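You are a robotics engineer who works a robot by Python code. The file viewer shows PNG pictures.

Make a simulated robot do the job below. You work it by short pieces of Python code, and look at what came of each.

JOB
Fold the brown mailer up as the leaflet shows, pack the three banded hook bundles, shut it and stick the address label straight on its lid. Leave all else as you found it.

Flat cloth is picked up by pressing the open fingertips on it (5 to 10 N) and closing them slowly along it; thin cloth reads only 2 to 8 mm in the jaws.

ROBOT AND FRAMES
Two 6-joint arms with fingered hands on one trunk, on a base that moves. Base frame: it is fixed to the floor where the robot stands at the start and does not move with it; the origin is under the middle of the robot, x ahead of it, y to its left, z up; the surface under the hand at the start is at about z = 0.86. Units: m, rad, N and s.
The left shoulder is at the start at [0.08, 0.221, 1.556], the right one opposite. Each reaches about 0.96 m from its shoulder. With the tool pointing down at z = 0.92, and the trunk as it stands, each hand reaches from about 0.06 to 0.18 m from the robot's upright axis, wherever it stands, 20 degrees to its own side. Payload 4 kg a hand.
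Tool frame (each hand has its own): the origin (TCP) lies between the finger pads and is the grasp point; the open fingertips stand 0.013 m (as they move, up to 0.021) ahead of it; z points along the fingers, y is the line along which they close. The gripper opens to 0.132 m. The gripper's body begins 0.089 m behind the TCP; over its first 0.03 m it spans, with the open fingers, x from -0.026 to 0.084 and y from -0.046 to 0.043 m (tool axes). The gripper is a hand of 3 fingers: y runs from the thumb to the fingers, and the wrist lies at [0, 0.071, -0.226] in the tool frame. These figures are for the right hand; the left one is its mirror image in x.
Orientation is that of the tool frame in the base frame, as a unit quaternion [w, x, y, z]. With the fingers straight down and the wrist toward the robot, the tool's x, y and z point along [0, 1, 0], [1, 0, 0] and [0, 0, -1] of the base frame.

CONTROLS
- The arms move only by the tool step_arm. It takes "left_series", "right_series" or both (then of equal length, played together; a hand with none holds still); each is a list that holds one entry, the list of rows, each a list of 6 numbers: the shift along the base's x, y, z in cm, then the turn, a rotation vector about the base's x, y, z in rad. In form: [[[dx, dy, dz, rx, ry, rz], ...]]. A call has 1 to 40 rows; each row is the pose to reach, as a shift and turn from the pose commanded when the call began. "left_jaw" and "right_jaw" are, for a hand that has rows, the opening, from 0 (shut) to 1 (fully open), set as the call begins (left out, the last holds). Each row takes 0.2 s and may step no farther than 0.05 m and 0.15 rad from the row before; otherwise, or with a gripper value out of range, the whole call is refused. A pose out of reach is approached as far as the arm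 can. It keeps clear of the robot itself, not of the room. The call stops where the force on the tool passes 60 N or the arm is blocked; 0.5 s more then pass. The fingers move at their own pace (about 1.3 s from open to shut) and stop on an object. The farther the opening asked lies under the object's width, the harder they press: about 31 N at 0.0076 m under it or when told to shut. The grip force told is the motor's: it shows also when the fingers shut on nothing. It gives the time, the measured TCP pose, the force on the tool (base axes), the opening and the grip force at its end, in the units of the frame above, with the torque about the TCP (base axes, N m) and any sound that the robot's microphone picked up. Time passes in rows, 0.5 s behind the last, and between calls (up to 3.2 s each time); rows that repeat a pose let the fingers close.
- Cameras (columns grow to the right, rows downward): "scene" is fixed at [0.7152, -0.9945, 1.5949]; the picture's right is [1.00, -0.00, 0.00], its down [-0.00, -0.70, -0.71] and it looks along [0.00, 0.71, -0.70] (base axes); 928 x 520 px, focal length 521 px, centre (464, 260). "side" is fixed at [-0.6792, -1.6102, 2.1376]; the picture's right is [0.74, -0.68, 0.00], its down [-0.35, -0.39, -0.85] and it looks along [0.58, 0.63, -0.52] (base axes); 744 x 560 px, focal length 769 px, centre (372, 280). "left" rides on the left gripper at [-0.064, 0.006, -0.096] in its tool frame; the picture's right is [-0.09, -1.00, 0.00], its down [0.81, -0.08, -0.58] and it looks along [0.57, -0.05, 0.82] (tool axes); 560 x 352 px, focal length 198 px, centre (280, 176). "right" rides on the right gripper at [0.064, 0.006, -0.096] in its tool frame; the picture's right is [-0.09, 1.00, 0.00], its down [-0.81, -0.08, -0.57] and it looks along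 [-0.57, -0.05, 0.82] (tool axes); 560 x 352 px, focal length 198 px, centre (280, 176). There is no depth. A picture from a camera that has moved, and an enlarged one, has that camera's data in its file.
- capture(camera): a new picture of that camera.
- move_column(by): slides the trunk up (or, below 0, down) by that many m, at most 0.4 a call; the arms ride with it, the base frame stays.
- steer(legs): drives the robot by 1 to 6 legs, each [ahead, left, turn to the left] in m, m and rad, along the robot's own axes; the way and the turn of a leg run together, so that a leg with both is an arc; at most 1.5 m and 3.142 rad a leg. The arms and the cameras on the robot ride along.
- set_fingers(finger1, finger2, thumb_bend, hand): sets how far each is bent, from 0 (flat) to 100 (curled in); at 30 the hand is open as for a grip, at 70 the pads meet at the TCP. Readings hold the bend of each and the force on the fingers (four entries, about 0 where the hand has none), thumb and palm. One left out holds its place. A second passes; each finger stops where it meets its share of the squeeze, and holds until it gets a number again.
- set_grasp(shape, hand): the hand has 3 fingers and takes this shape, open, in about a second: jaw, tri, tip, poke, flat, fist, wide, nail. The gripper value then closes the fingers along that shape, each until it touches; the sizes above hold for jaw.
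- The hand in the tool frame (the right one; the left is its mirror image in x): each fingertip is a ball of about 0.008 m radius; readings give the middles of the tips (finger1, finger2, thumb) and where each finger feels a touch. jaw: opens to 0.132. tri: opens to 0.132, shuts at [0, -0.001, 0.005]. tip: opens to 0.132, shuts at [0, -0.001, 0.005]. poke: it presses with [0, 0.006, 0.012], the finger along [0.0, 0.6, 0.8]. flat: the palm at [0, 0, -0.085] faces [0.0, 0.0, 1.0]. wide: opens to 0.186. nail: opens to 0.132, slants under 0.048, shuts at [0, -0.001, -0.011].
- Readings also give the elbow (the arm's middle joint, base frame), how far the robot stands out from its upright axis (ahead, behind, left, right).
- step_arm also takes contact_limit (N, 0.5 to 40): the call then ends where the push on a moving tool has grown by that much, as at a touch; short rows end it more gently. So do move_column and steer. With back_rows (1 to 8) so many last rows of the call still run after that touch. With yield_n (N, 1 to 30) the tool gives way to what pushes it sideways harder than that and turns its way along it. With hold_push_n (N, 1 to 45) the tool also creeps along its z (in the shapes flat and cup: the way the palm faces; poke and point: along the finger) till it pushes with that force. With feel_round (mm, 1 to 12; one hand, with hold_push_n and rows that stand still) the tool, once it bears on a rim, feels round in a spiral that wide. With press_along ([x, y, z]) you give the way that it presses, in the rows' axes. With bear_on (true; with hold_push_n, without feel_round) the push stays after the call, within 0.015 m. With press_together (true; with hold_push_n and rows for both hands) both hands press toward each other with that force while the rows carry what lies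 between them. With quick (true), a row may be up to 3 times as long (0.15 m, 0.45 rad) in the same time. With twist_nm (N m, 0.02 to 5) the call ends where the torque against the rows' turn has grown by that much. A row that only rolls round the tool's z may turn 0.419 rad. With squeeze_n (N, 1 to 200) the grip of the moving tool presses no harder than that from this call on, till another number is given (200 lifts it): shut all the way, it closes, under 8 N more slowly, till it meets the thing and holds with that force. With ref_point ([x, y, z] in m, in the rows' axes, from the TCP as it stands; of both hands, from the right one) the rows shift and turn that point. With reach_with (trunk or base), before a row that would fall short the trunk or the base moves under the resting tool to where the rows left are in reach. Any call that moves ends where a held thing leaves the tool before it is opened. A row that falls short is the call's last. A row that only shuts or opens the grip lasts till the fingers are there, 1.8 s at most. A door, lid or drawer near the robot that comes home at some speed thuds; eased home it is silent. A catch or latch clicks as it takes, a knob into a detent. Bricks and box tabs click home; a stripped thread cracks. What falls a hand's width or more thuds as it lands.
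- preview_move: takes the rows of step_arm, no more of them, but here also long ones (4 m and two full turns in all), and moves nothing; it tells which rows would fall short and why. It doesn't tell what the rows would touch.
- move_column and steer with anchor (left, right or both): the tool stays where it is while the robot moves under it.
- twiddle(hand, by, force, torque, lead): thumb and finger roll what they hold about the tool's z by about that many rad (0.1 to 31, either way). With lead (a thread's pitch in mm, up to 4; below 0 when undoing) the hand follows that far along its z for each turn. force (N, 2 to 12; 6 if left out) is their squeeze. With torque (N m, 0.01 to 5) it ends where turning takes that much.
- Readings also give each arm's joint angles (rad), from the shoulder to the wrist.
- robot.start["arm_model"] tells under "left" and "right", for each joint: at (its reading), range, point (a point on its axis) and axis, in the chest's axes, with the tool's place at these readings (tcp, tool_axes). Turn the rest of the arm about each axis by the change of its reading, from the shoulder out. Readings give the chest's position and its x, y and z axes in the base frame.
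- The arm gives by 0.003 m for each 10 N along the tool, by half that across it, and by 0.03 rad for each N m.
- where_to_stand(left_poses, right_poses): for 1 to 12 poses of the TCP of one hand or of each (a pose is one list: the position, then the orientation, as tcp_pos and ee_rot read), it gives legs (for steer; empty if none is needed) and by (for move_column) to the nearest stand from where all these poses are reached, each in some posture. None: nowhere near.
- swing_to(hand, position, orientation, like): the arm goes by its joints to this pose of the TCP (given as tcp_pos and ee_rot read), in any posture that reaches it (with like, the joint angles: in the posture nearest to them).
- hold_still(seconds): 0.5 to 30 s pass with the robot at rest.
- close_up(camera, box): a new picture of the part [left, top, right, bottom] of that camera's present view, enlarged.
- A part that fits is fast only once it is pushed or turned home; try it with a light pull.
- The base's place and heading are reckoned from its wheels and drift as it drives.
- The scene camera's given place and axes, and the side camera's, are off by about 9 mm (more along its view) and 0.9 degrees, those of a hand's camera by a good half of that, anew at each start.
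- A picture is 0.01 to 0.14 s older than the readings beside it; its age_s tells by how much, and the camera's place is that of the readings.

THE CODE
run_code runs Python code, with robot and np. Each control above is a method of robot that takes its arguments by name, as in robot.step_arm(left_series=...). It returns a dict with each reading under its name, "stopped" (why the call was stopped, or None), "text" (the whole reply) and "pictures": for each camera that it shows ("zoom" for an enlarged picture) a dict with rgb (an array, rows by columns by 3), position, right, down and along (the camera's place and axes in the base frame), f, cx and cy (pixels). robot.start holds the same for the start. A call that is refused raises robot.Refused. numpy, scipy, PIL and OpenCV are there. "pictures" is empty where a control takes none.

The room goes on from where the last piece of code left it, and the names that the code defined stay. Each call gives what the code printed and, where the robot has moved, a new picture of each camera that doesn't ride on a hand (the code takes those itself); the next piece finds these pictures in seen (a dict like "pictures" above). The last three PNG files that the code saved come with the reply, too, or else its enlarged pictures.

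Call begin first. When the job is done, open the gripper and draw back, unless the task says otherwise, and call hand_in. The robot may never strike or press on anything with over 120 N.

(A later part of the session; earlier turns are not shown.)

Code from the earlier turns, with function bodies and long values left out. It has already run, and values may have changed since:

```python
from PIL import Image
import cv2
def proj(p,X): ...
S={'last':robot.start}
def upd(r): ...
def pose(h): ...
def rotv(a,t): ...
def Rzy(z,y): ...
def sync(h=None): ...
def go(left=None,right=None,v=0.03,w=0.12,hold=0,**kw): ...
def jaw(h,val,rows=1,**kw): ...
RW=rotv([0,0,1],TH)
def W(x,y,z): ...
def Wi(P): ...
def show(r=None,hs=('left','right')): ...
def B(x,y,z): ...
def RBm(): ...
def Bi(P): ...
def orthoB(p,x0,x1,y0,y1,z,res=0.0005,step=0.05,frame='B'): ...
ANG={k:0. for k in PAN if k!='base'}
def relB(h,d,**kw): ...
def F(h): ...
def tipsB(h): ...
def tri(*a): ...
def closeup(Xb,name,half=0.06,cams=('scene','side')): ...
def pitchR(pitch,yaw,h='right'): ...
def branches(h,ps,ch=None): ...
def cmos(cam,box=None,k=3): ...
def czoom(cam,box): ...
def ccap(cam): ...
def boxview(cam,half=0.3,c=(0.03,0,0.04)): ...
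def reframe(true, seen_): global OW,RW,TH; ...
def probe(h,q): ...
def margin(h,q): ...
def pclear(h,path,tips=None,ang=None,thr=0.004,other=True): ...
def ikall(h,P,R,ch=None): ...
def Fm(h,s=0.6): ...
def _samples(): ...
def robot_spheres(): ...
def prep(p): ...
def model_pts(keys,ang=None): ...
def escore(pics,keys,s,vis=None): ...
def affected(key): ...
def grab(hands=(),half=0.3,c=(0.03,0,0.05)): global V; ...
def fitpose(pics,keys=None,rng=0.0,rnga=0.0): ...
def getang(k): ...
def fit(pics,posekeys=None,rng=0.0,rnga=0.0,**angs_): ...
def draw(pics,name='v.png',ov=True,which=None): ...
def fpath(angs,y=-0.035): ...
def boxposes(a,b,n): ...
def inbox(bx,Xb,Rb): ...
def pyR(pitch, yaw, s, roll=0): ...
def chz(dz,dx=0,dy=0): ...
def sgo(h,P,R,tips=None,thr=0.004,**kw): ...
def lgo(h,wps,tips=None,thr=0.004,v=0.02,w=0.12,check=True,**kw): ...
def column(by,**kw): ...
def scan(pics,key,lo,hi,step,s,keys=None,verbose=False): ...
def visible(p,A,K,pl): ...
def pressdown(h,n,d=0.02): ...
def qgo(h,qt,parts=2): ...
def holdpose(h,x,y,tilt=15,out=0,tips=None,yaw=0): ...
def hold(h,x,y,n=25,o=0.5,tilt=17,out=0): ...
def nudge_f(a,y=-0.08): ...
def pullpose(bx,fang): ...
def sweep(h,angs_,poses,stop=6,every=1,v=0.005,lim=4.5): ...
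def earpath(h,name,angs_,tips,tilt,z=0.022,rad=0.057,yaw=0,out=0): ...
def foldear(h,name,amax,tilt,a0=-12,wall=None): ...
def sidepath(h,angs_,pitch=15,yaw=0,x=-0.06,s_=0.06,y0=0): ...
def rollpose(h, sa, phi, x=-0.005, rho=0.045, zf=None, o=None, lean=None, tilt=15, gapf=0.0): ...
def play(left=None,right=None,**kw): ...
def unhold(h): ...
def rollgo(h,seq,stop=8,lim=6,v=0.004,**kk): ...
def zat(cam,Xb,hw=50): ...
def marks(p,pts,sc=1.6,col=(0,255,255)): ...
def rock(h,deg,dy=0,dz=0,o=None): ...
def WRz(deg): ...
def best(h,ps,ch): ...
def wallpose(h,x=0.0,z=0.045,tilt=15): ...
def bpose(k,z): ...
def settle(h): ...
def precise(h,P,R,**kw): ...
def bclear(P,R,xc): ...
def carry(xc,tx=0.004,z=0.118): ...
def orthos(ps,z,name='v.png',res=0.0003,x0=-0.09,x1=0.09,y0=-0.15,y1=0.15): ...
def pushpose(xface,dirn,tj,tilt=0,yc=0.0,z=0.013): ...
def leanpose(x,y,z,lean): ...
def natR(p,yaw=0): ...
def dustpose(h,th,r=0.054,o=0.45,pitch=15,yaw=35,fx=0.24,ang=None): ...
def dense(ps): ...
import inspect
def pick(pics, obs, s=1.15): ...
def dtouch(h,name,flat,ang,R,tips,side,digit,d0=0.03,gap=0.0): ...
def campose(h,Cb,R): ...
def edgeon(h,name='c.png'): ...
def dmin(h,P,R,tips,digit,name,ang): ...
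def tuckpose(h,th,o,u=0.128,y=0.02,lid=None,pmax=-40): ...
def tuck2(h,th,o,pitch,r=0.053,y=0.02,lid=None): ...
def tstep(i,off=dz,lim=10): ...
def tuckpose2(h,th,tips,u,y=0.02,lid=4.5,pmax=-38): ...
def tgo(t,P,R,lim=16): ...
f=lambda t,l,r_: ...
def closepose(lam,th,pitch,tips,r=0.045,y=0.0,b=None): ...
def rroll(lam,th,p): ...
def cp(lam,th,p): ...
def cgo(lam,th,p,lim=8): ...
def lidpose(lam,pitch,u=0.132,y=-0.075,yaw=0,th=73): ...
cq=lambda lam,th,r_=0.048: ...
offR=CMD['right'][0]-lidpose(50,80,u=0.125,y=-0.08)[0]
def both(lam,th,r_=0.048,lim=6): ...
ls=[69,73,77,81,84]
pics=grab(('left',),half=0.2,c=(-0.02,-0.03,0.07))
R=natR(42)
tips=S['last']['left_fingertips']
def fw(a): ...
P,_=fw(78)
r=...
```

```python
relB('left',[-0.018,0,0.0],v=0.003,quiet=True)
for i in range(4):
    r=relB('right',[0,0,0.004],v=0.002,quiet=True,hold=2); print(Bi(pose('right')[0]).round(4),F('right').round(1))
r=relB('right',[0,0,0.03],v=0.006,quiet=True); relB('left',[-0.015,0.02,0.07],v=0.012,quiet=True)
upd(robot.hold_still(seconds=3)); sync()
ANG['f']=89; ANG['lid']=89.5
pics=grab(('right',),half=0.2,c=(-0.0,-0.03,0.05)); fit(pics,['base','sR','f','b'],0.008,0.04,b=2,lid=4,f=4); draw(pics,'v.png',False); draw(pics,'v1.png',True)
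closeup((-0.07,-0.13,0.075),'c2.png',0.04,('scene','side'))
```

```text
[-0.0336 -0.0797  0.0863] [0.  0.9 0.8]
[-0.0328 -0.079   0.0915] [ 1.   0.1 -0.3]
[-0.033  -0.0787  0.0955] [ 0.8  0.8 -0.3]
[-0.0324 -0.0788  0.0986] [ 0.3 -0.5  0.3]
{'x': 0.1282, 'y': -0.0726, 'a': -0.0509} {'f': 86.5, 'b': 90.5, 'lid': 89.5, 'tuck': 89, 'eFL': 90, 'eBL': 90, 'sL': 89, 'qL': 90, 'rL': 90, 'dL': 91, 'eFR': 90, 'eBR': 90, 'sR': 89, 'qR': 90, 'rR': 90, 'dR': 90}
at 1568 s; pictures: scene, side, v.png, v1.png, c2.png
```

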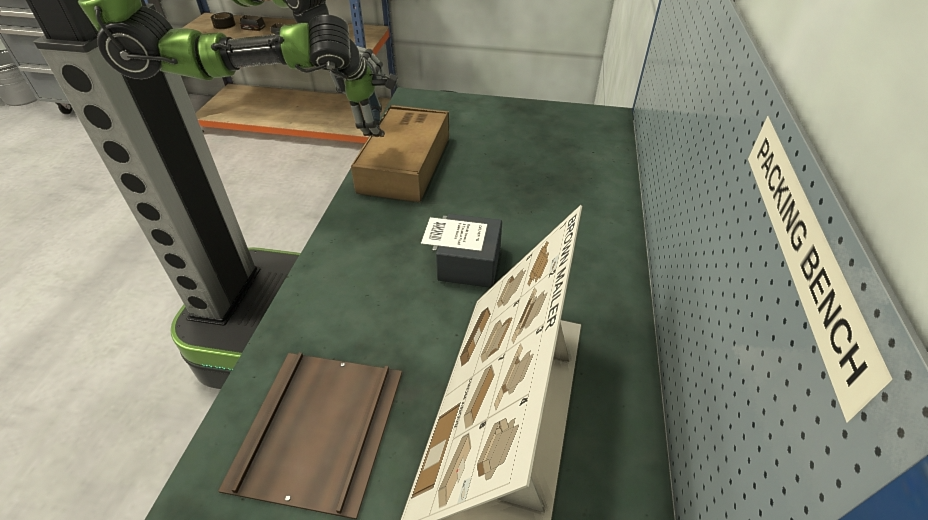

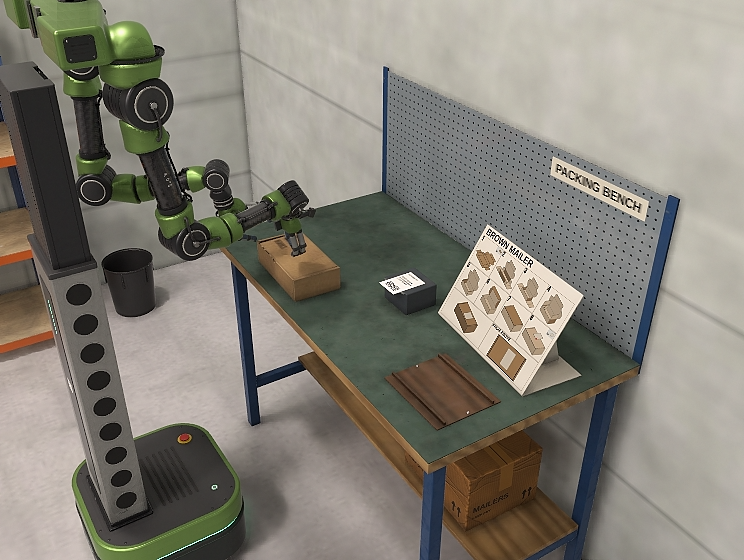

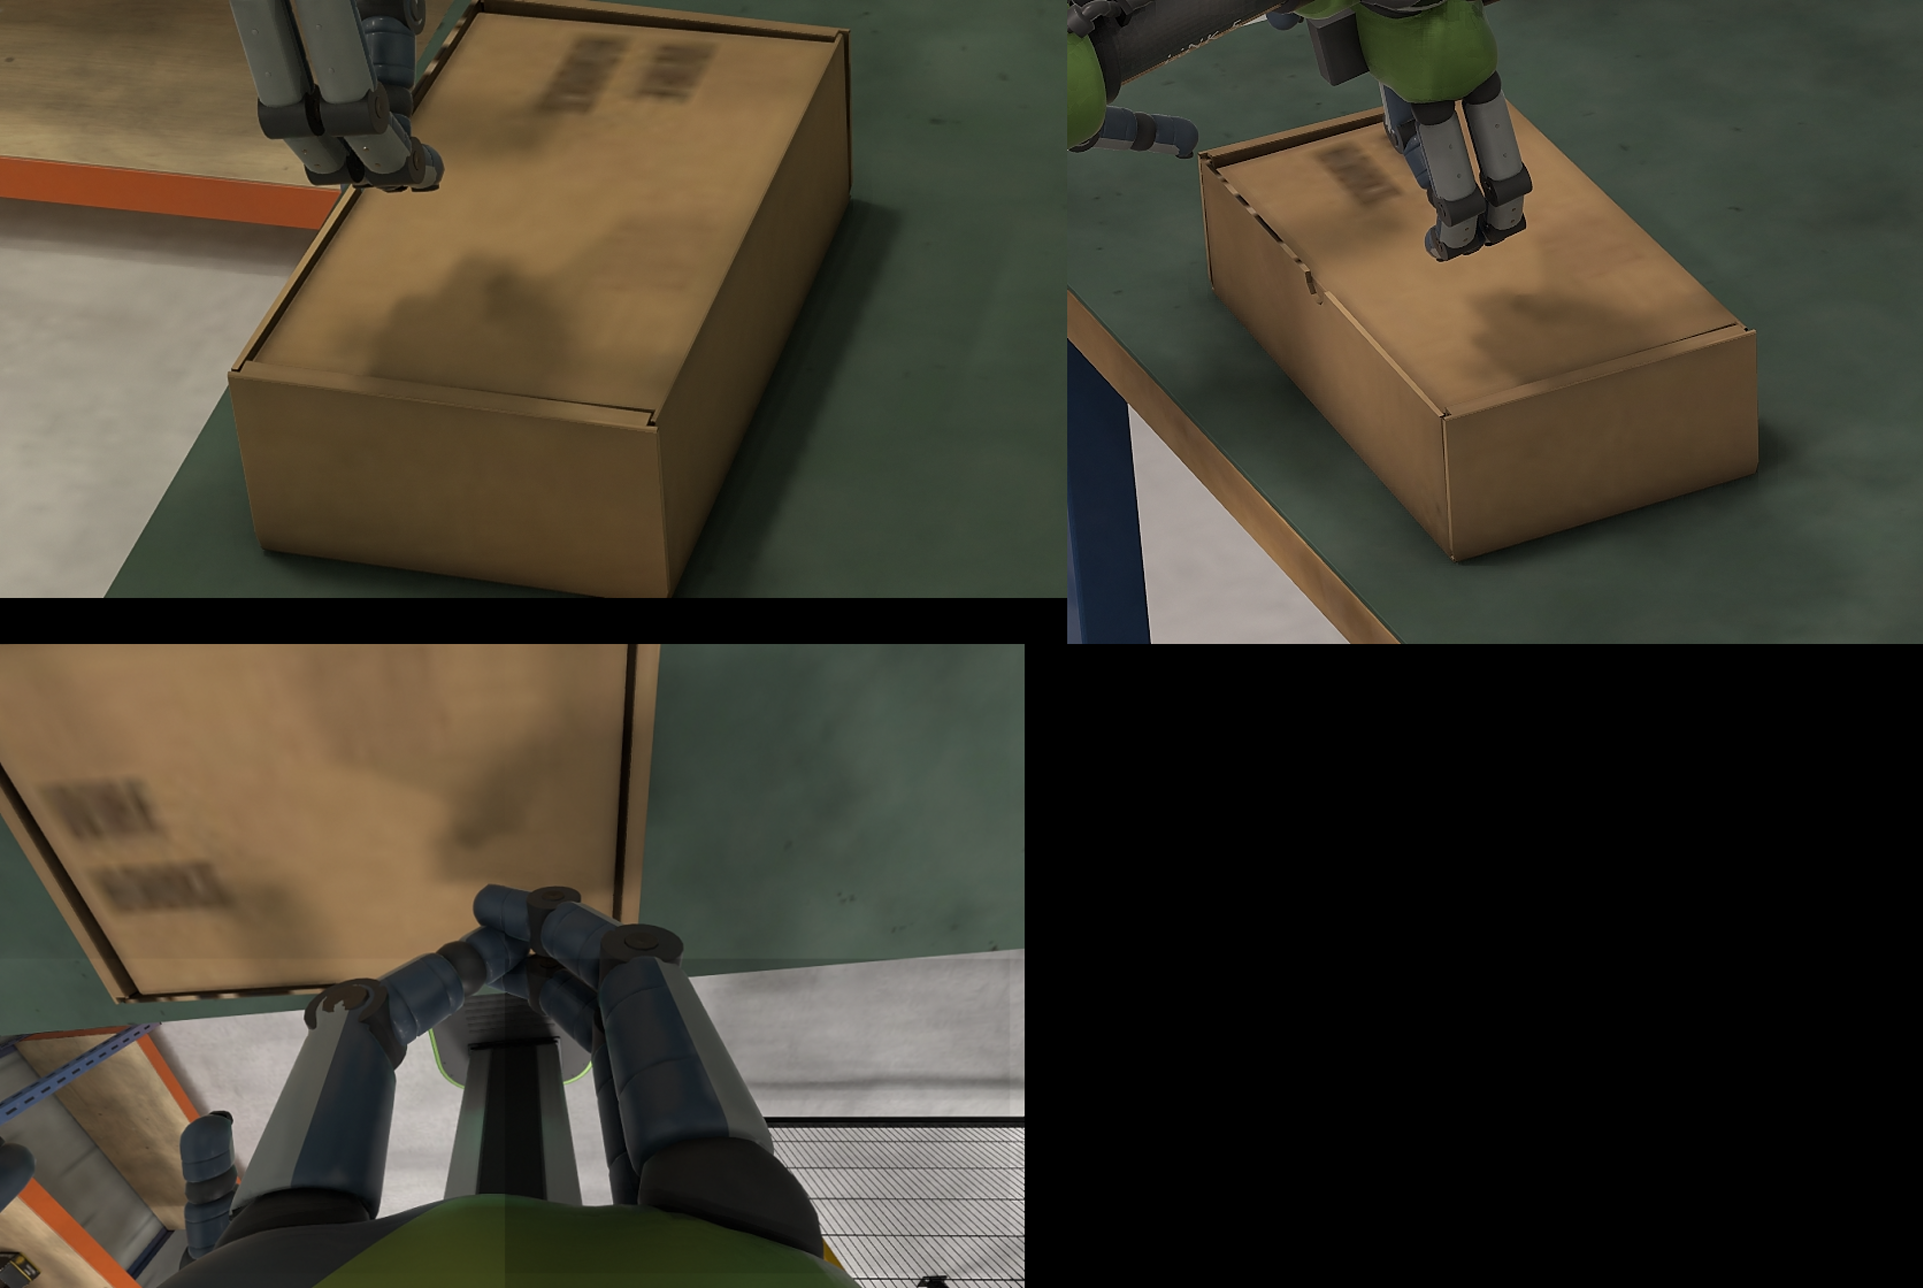

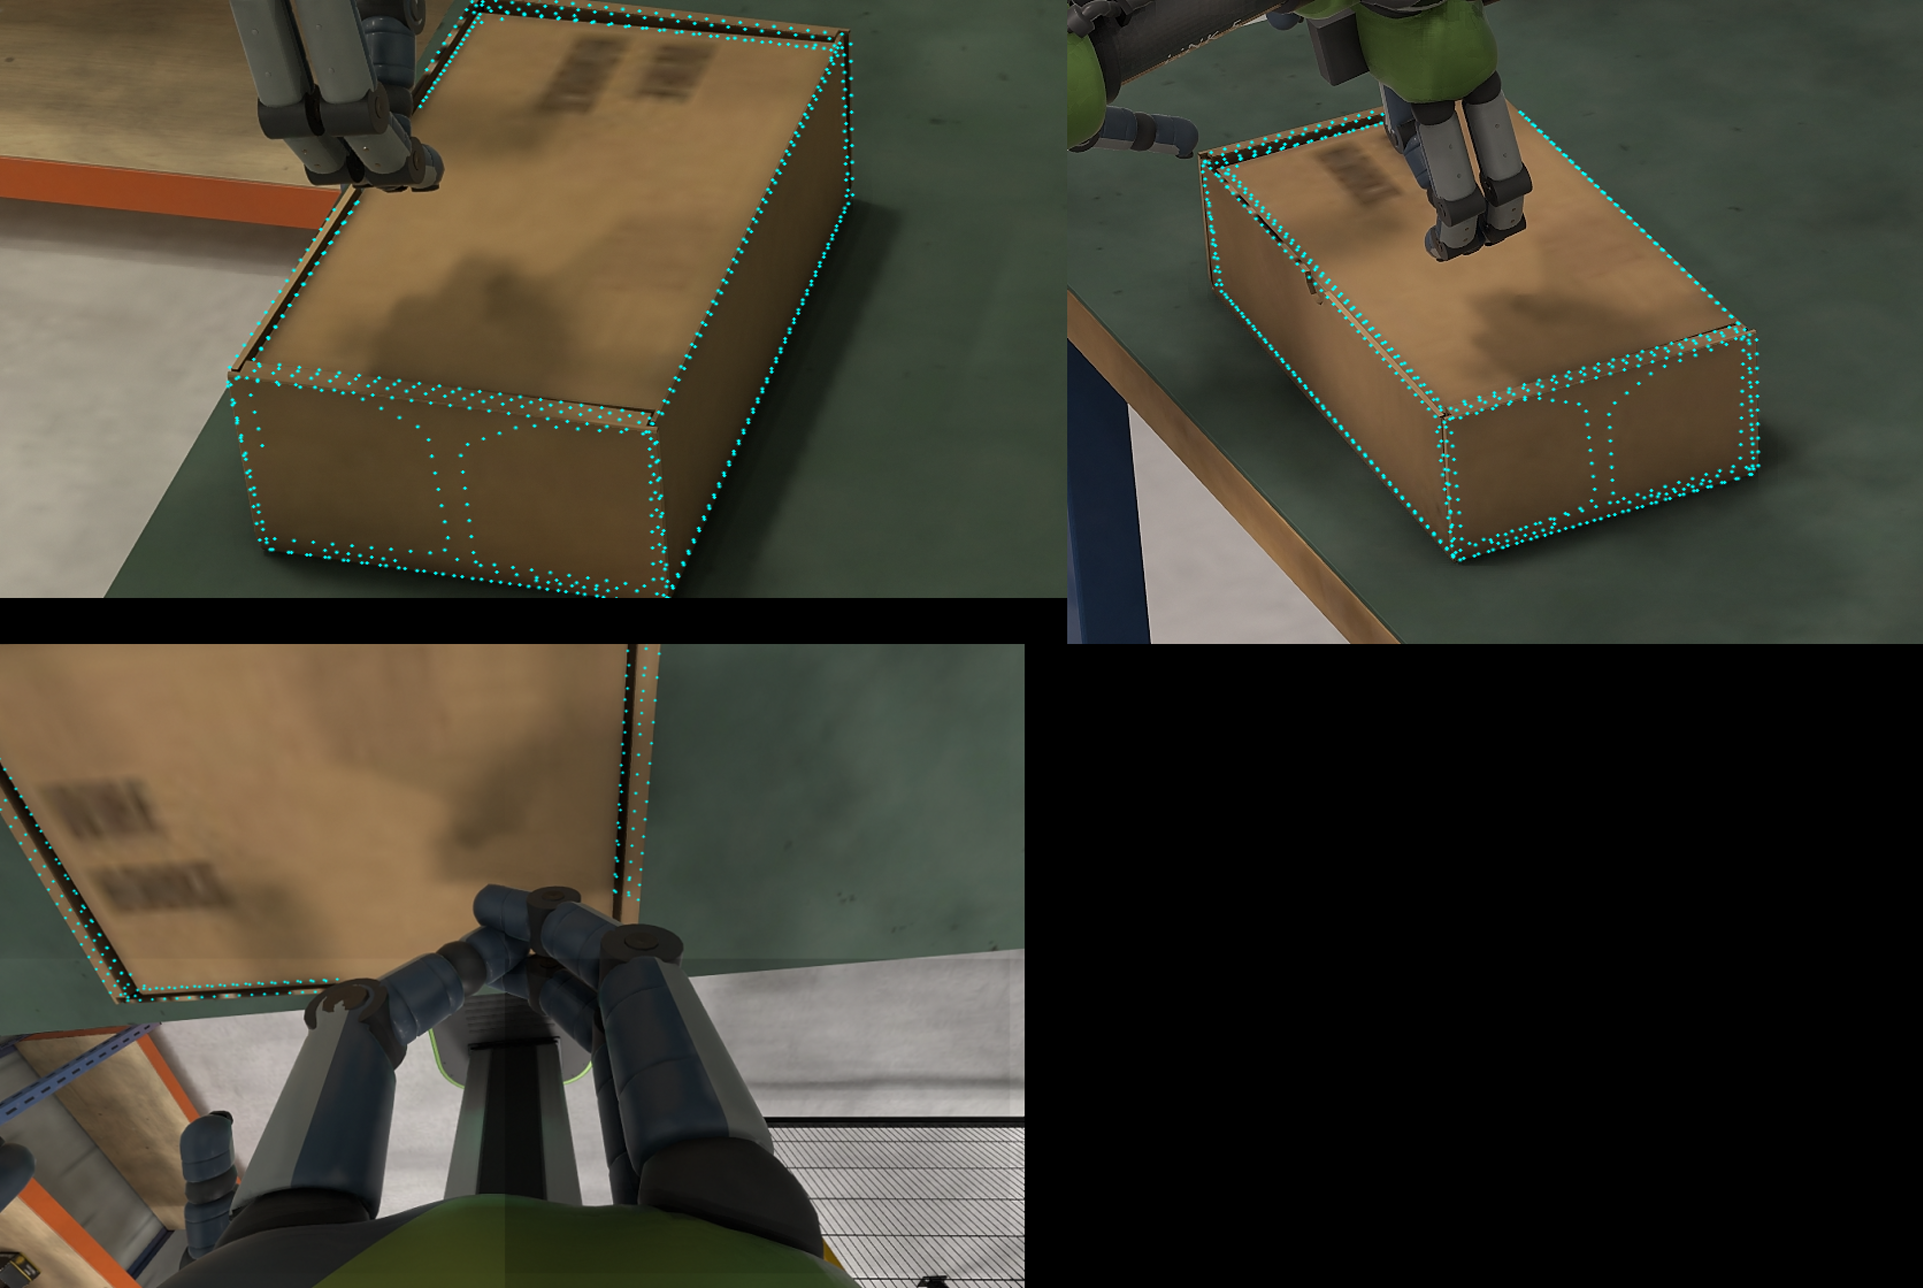

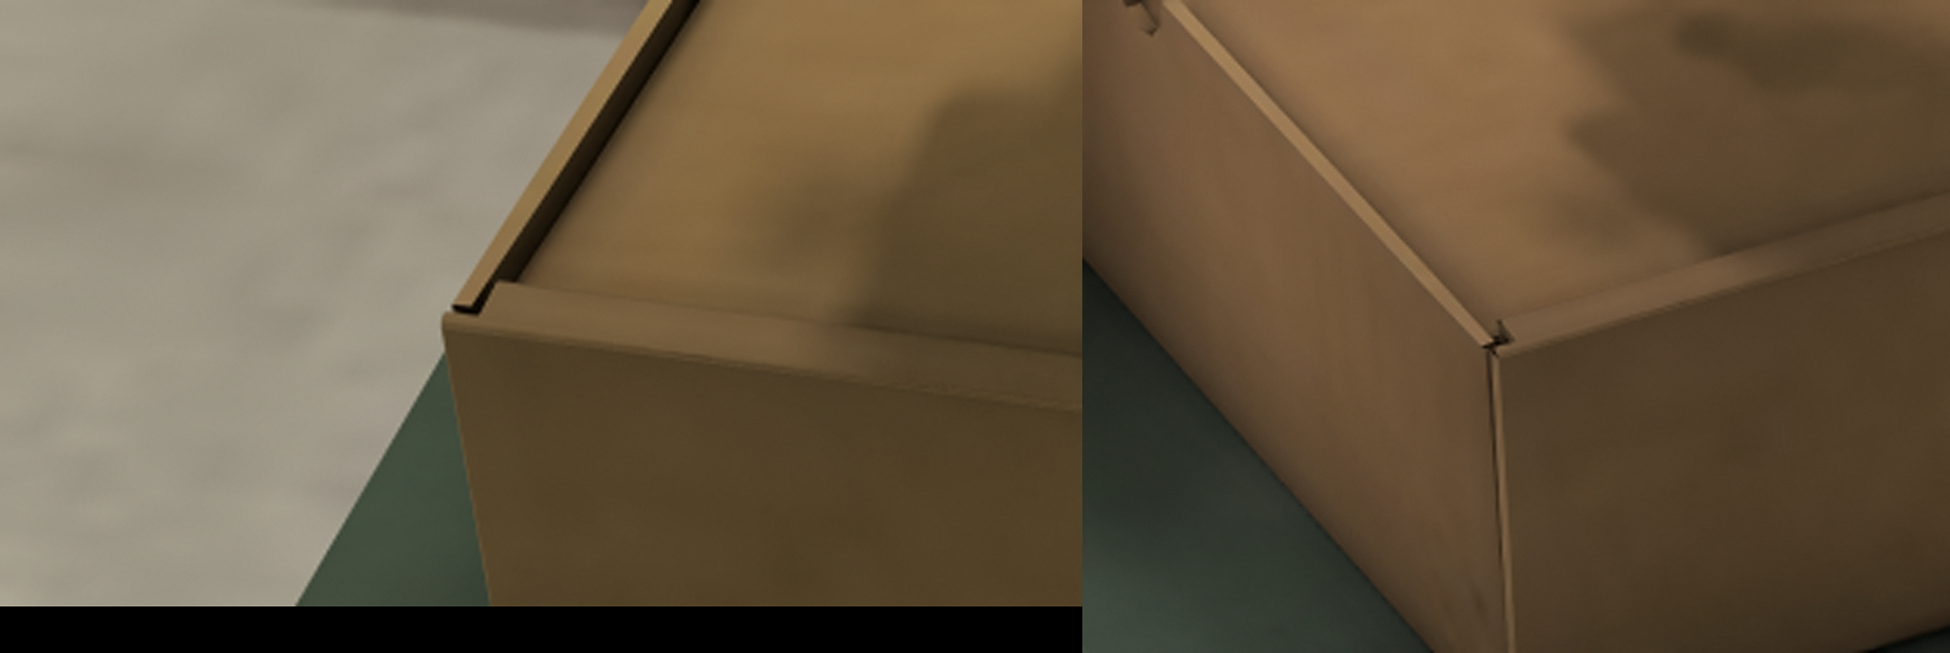

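```python
ANG['f']=89.5
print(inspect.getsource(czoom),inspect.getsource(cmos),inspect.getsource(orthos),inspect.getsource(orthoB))
a=czoom('side',[490,300,590,400]); b=czoom('side',[372,262,448,320]); c=czoom('scene',[405,198,520,290])
for p,n in ((a,'a.png'),(b,'b.png'),(c,'c.png')):
    Image.fromarray(cv2.resize(np.asarray(p['rgb']).astype('uint8'),None,fx=1.7,fy=1.7,interpolation=cv2.INTER_CUBIC)).save(n)
V['lb']=b; V['lc']=c; V['la']=a
```

```text
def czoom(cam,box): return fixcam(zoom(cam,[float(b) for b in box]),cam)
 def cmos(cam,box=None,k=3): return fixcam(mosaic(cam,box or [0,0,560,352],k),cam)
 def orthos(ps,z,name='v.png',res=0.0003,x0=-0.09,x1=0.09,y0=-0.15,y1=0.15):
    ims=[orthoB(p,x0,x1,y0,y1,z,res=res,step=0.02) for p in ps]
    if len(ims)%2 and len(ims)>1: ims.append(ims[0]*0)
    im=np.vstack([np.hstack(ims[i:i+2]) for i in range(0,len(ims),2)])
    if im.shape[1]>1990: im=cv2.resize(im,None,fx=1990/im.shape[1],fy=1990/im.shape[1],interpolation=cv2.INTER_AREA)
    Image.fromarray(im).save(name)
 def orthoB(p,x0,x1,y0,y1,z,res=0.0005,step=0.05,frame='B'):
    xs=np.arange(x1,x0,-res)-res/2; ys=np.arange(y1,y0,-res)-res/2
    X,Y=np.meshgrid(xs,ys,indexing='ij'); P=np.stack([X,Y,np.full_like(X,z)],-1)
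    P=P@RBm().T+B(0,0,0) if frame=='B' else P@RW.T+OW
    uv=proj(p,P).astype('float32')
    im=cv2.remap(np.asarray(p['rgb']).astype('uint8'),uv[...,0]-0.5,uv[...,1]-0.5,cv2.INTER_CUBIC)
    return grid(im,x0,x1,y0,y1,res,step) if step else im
at 1568 s; pictures: a.png, b.png, c.png
```

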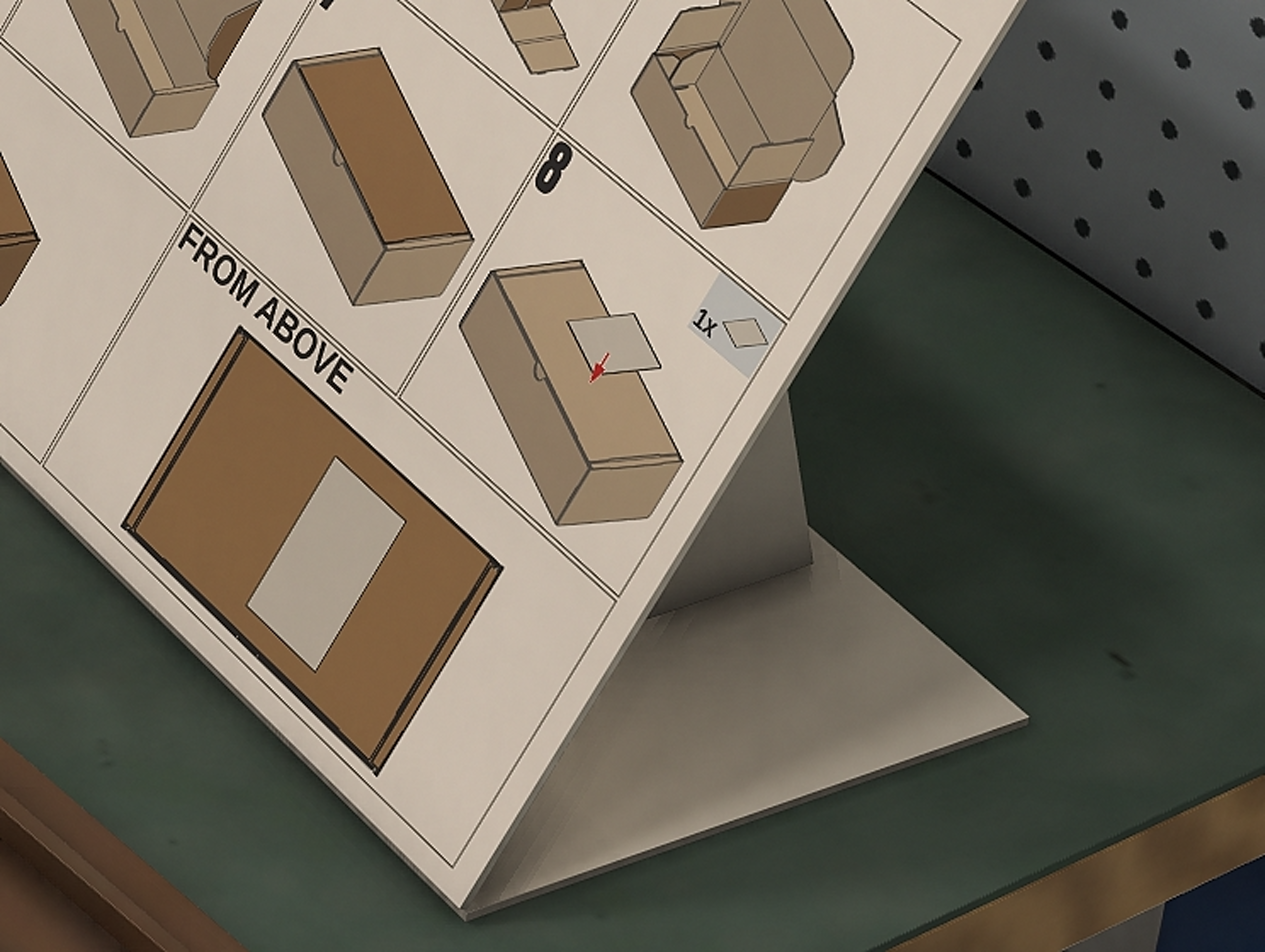

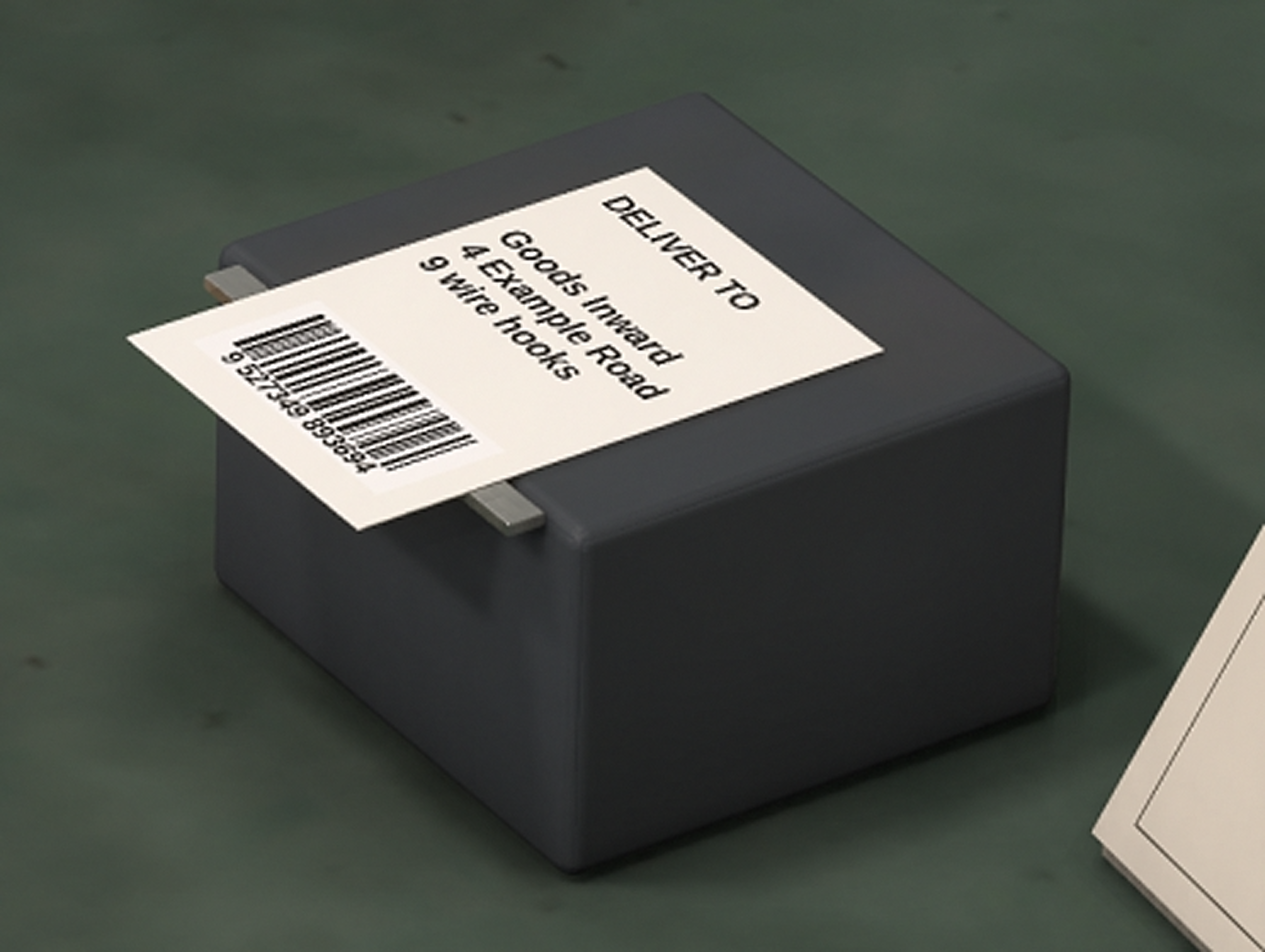

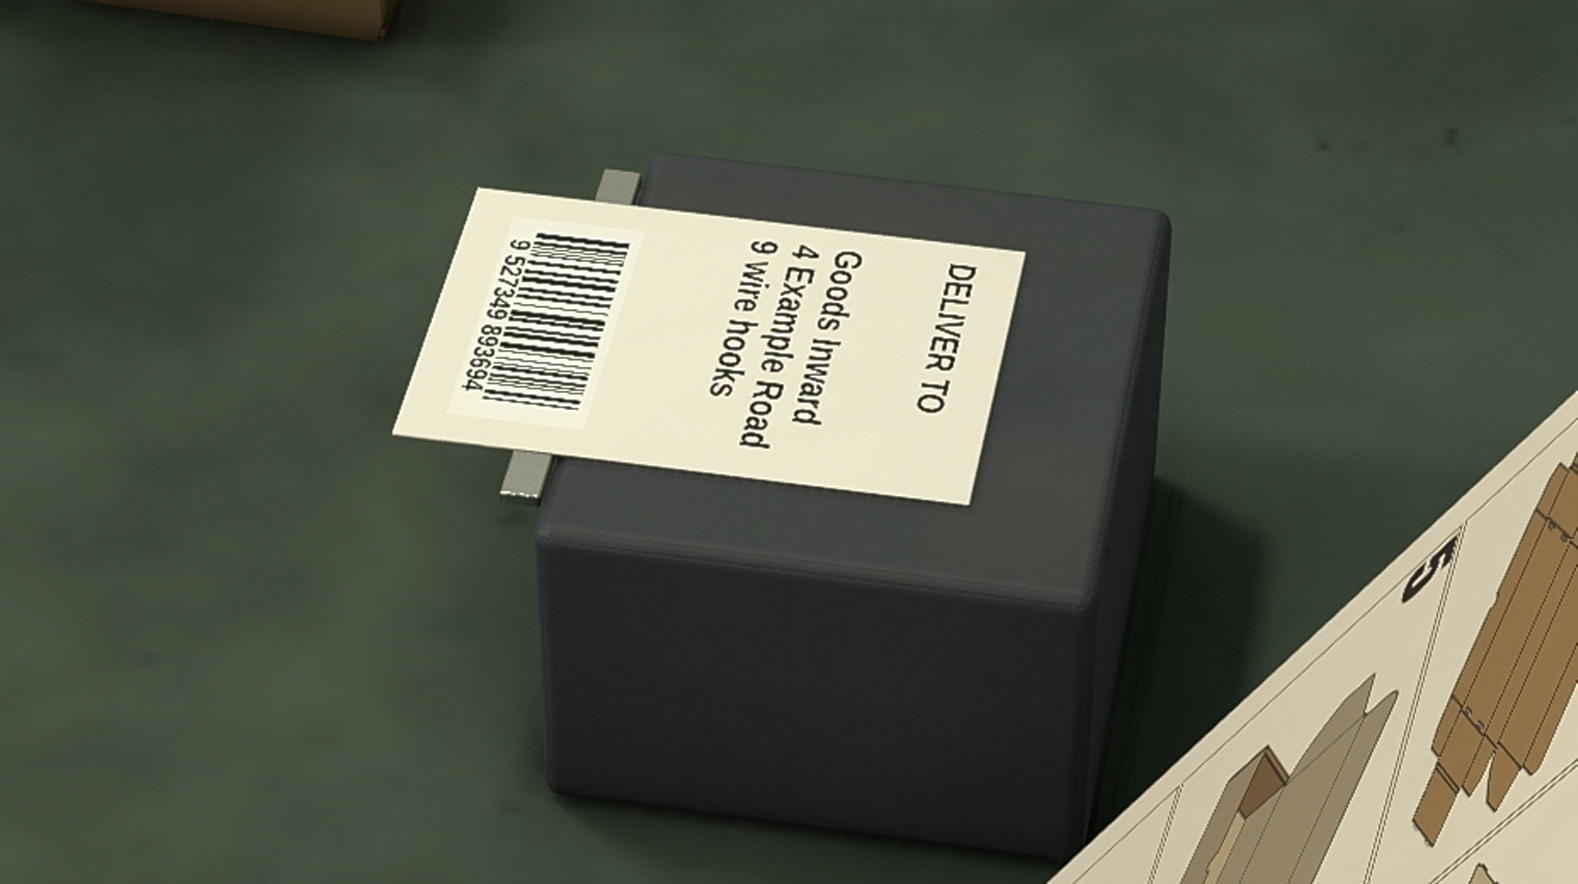

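```python
Hm=cv2.getPerspectiveTransform(np.float32([(240,325),(503,567),(377,774),(122,526)]),np.float32([(0.0777,0.1415),(0.0777,-0.1415),(-0.0777,-0.1415),(-0.0777,0.1415)]))
q=cv2.perspectiveTransform(np.float32([[(337,458),(406,521),(316,672),(247,606)]]),Hm)[0]; print(q.round(4),q.mean(0).round(4))
cb=[(127,337),(359,530),(884,350),(647,167)]; cc=[(479,188),(392,433),(970,504),(1025,253)]
LC=[]
for u,v in zip(cb,cc):
    X,e=tri((b,np.array(u)/1.7),(c,np.array(v)/1.7)); LC.append(X); print(X.round(4),e)
LC=np.array(LC); d=(LC[2]+LC[3]-LC[0]-LC[1])/2; print(np.linalg.norm(d),np.degrees(np.arctan2(d[1],d[0])),np.linalg.norm(LC[0]-LC[1]))
for u,v in (((507,528),(500,492)),((543,513),(540,497)),((205,275),(606,169))): print('bar',tri((b,np.array(u)/1.7),(c,np.array(v)/1.7)))
def natW(p,yaw=0):
    p=np.radians(p); return RW@rotv([0,0,1],np.radians(yaw))@Rzy((np.cos(p),0,-np.sin(p)),(np.sin(p),0,np.cos(p)))
E=(LC[0]+LC[1])/2
GP=[(W(*(E+[-0.09,0,0.08])),natW(15)),(W(*(E+[-0.05,0,0.0])),natW(3)),(W(*(E+[0.01,0,0])),natW(3)),(W(*(E+[0.0,0,0.07])),natW(10)),(B(-0.05,-0.02,0.16),natR(25)),(B(-0.05,-0.02,0.10),natR(40))]
for dz_ in (-0.05,-0.1,-0.15,-0.2):
    print(dz_); branches('right',dense(GP),chz(dz_))
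print(np.round(S['last']['right_joint angles'],2))
```

```text
[[ 0.0563  0.016 ]
 [ 0.0568 -0.0577]
 [-0.0571 -0.0583]
 [-0.0574  0.0172]] [-0.0003 -0.0207]
[ 0.2541 -0.3512  0.0765] 0.1
[ 0.2534 -0.4277  0.077 ] 0.3
[ 0.3672 -0.4278  0.0767] 0.1
[ 0.3676 -0.3525  0.0767] 0.0
0.11369756191518098 -0.34319186415574154 0.07651042769856463
bar (array([ 0.2773, -0.439 ,  0.0755]), np.float64(0.3))
bar (array([ 0.2851, -0.439 ,  0.0757]), np.float64(0.1))
bar (array([ 0.2784, -0.3397,  0.0758]), np.float64(0.0))
-0.05
  start [ 0.28 -0.12  1.75  0.18 -1.04 -0.31] end [-0.6  -0.01  1.68 -0.11 -1.53  0.66] margin 0.23 bad []
-0.1
  start [ 0.28 -0.12  1.89  0.17 -1.19 -0.29] end [-0.6  -0.    1.82 -0.11 -1.68  0.64] margin 0.24 bad []
-0.15
  start [ 0.28 -0.1   2.02  0.16 -1.33 -0.26] end [-0.6   0.02  1.94 -0.11 -1.82  0.63] margin 0.19 bad []
-0.2
  start [ 0.28 -0.05  2.13  0.15 -1.48 -0.24] end [-0.6   0.07  2.04 -0.11 -1.97  0.61] margin 0.04 bad []
[-0.19  0.08  0.    1.6   0.66 -1.38  1.69]
at 1568 s; pictures: none, as the robot has not moved
```

```python
r=sgo('left',B(-0.04,0.17,0.27),pitchR(62,-15,'left'),thr=0.015,quiet=True)
r=lgo('right',[(B(-0.03,-0.15,0.22),pitchR(70,0))],thr=0.015,quiet=True)
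jaw('right',0.3,rows=3)
r=sgo('right',W(*(E+[-0.11,0,0.15])),natW(15),thr=0.03,quiet=True)
if r: column(-0.07)
settle('right'); settle('left'); show(); print(np.round(S['last']['right_joint angles'],2))
```

```text
chest z 1.5166
left pW [0.0972 0.0993 0.1987] y [ 0.31  0.95 -0.  ] z [ 0.45 -0.14 -0.88] FW [-0.7  0.1  0.5] op 0.059 g 0.1
right pW [ 0.1434 -0.392   0.1578] y [ 0.26 -0.01  0.97] z [ 0.97  0.01 -0.26] FW [-0.1  0.4 -0.4] op 0.0401 g 0.0
[ 0.3  -0.19  0.    1.88  0.2  -1.11 -0.34]
at 1581 s; pictures: scene, side
```

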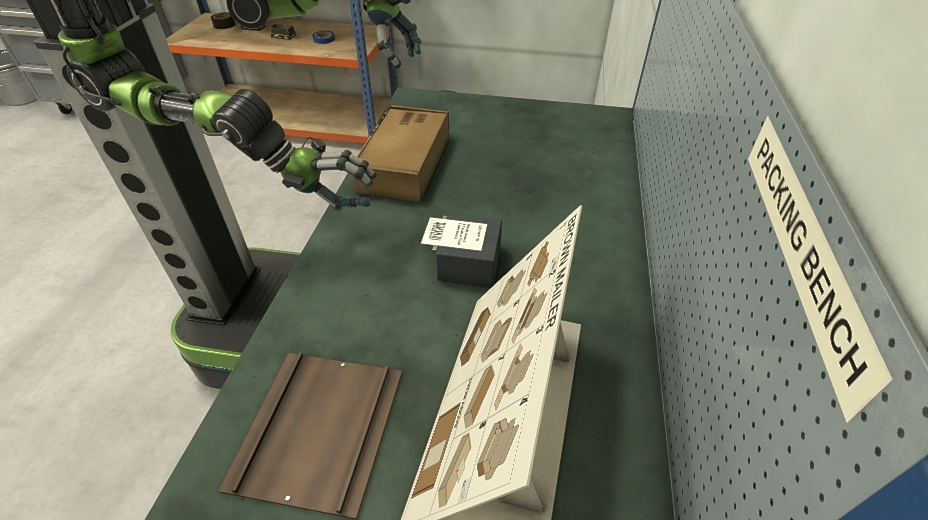

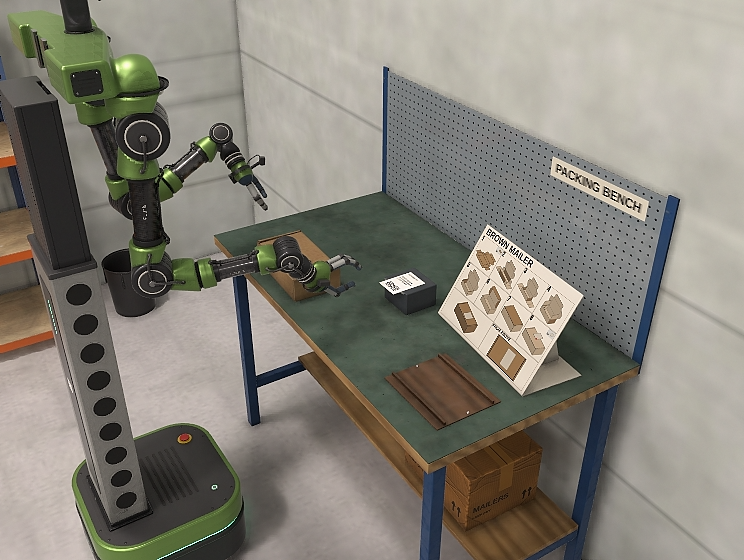

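```python
jaw('right',0.17,rows=2)
R=natW(1,-0.3)
r=lgo('right',[(W(*(E+[-0.06,0,0.02])),R)],thr=0.01,quiet=True)
precise('right',W(*(E+[-0.035,0,0.0])),R,v=0.01)
def lview(name='c.png',X=None,half=0.07,cams=('scene','side','right')):
    X=Bi(pose('right')[0]+pose('right')[1][:,2]*0.03) if X is None else X; ims=[]
    for k in cams:
        p=boxview(k,half,X) if k in ('scene','side') else (cmos(k,[130,20,430,208],k=1) if False else czoom(k,[130,20,430,208]) if k=='right' else ccap(k))
        V[k]=p; im=np.ascontiguousarray(np.asarray(p['rgb']).astype('uint8')); ims.append(im)
    pics=[V[k] for k in cams]
    ims=[cv2.resize(i,(891,560),interpolation=cv2.INTER_CUBIC) if k in ('left','right') else np.pad(i,((0,560-i.shape[0]),(0,0),(0,0))) for i,k in zip(ims,cams)]
    rows=[np.hstack(ims[i:i+2]) for i in range(0,len(ims),2)]; w=max(r.shape[1] for r in rows)
    Image.fromarray(np.vstack([np.pad(r,((0,0),(0,w-r.shape[1]),(0,0))) for r in rows])).save(name); return pics
pics=lview()
P,Rr=pose('right'); tp=np.array([P+Rr@np.array(t) for t in S['last']['right_fingertips']]); print(np.array([Wi(t) for t in tp]).round(4))
for p,k,o in zip(pics,(1,1,891/560),((0,0),(928,0),(0,560))): print((proj(p,tp)*k+o).round(0).tolist(),(proj(p,np.array([W(*x) for x in LC]))*k+o).round(0).tolist())
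```

```text
at [ 0.2189 -0.3893  0.0775] err [-0.2 -0.2 -0.7]
[[ 0.2243 -0.3776  0.097 ]
 [ 0.2244 -0.4014  0.0968]
 [ 0.2227 -0.3891  0.0575]]
[[315.0, 89.0], [277.0, 192.0], [304.0, 334.0]] [[551.0, 105.0], [436.0, 432.0], [1203.0, 525.0], [1276.0, 191.0]]
[[1156.0, 198.0], [1225.0, 256.0], [1181.0, 406.0]] [[1213.0, 184.0], [1432.0, 366.0], [1929.0, 196.0], [1705.0, 23.0]]
[[528.0, 909.0], [527.0, 1004.0], [349.0, 974.0]] [[422.0, 751.0], [452.0, 1028.0], [453.0, 882.0], [437.0, 694.0]]
at 1585 s; pictures: scene, side, c.png
```

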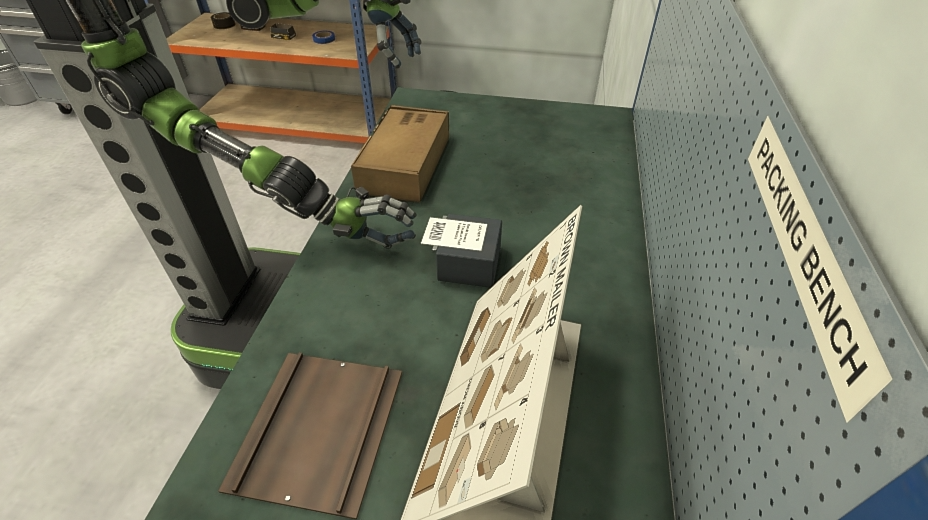

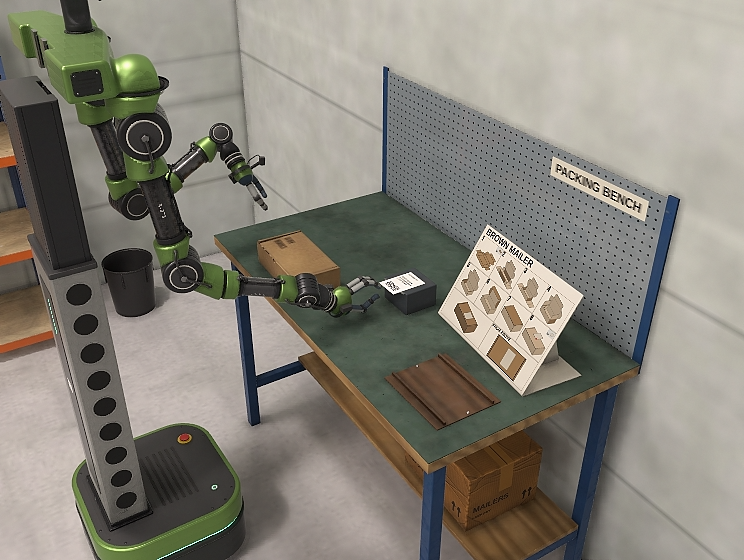

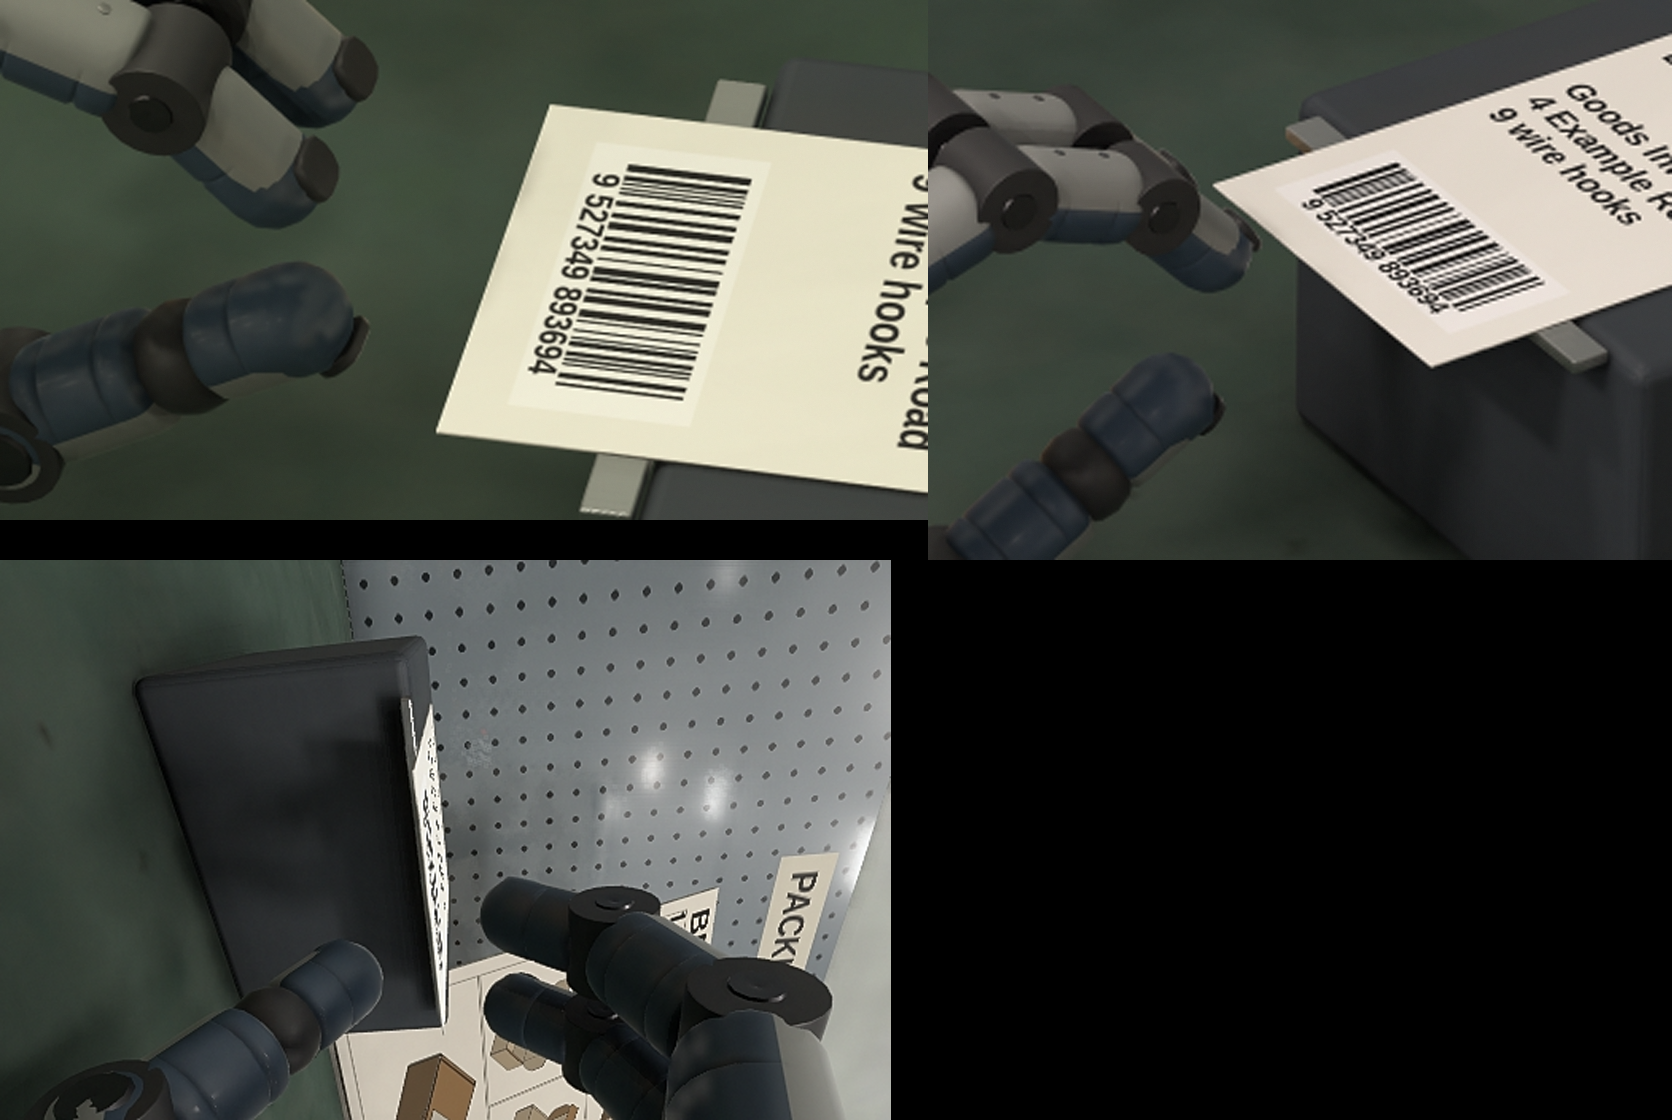

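```python
T=E+[0.0088,-0.003,0.0]
r=go(right=(W(*(T+[-0.015,0,0])),R),v=0.006,quiet=True,contact_limit=2)
r=go(right=(W(*T),R),v=0.003,quiet=True,hold=1,contact_limit=2); settle('right'); print(Wi(pose('right')[0]),T,F('right'))
pics=lview()
```

```text
[ 0.2614 -0.3919  0.0752] [ 0.2625 -0.3925  0.0768] [0.4598 0.7991 0.3   ]
at 1589 s; pictures: scene, side, c.png
```

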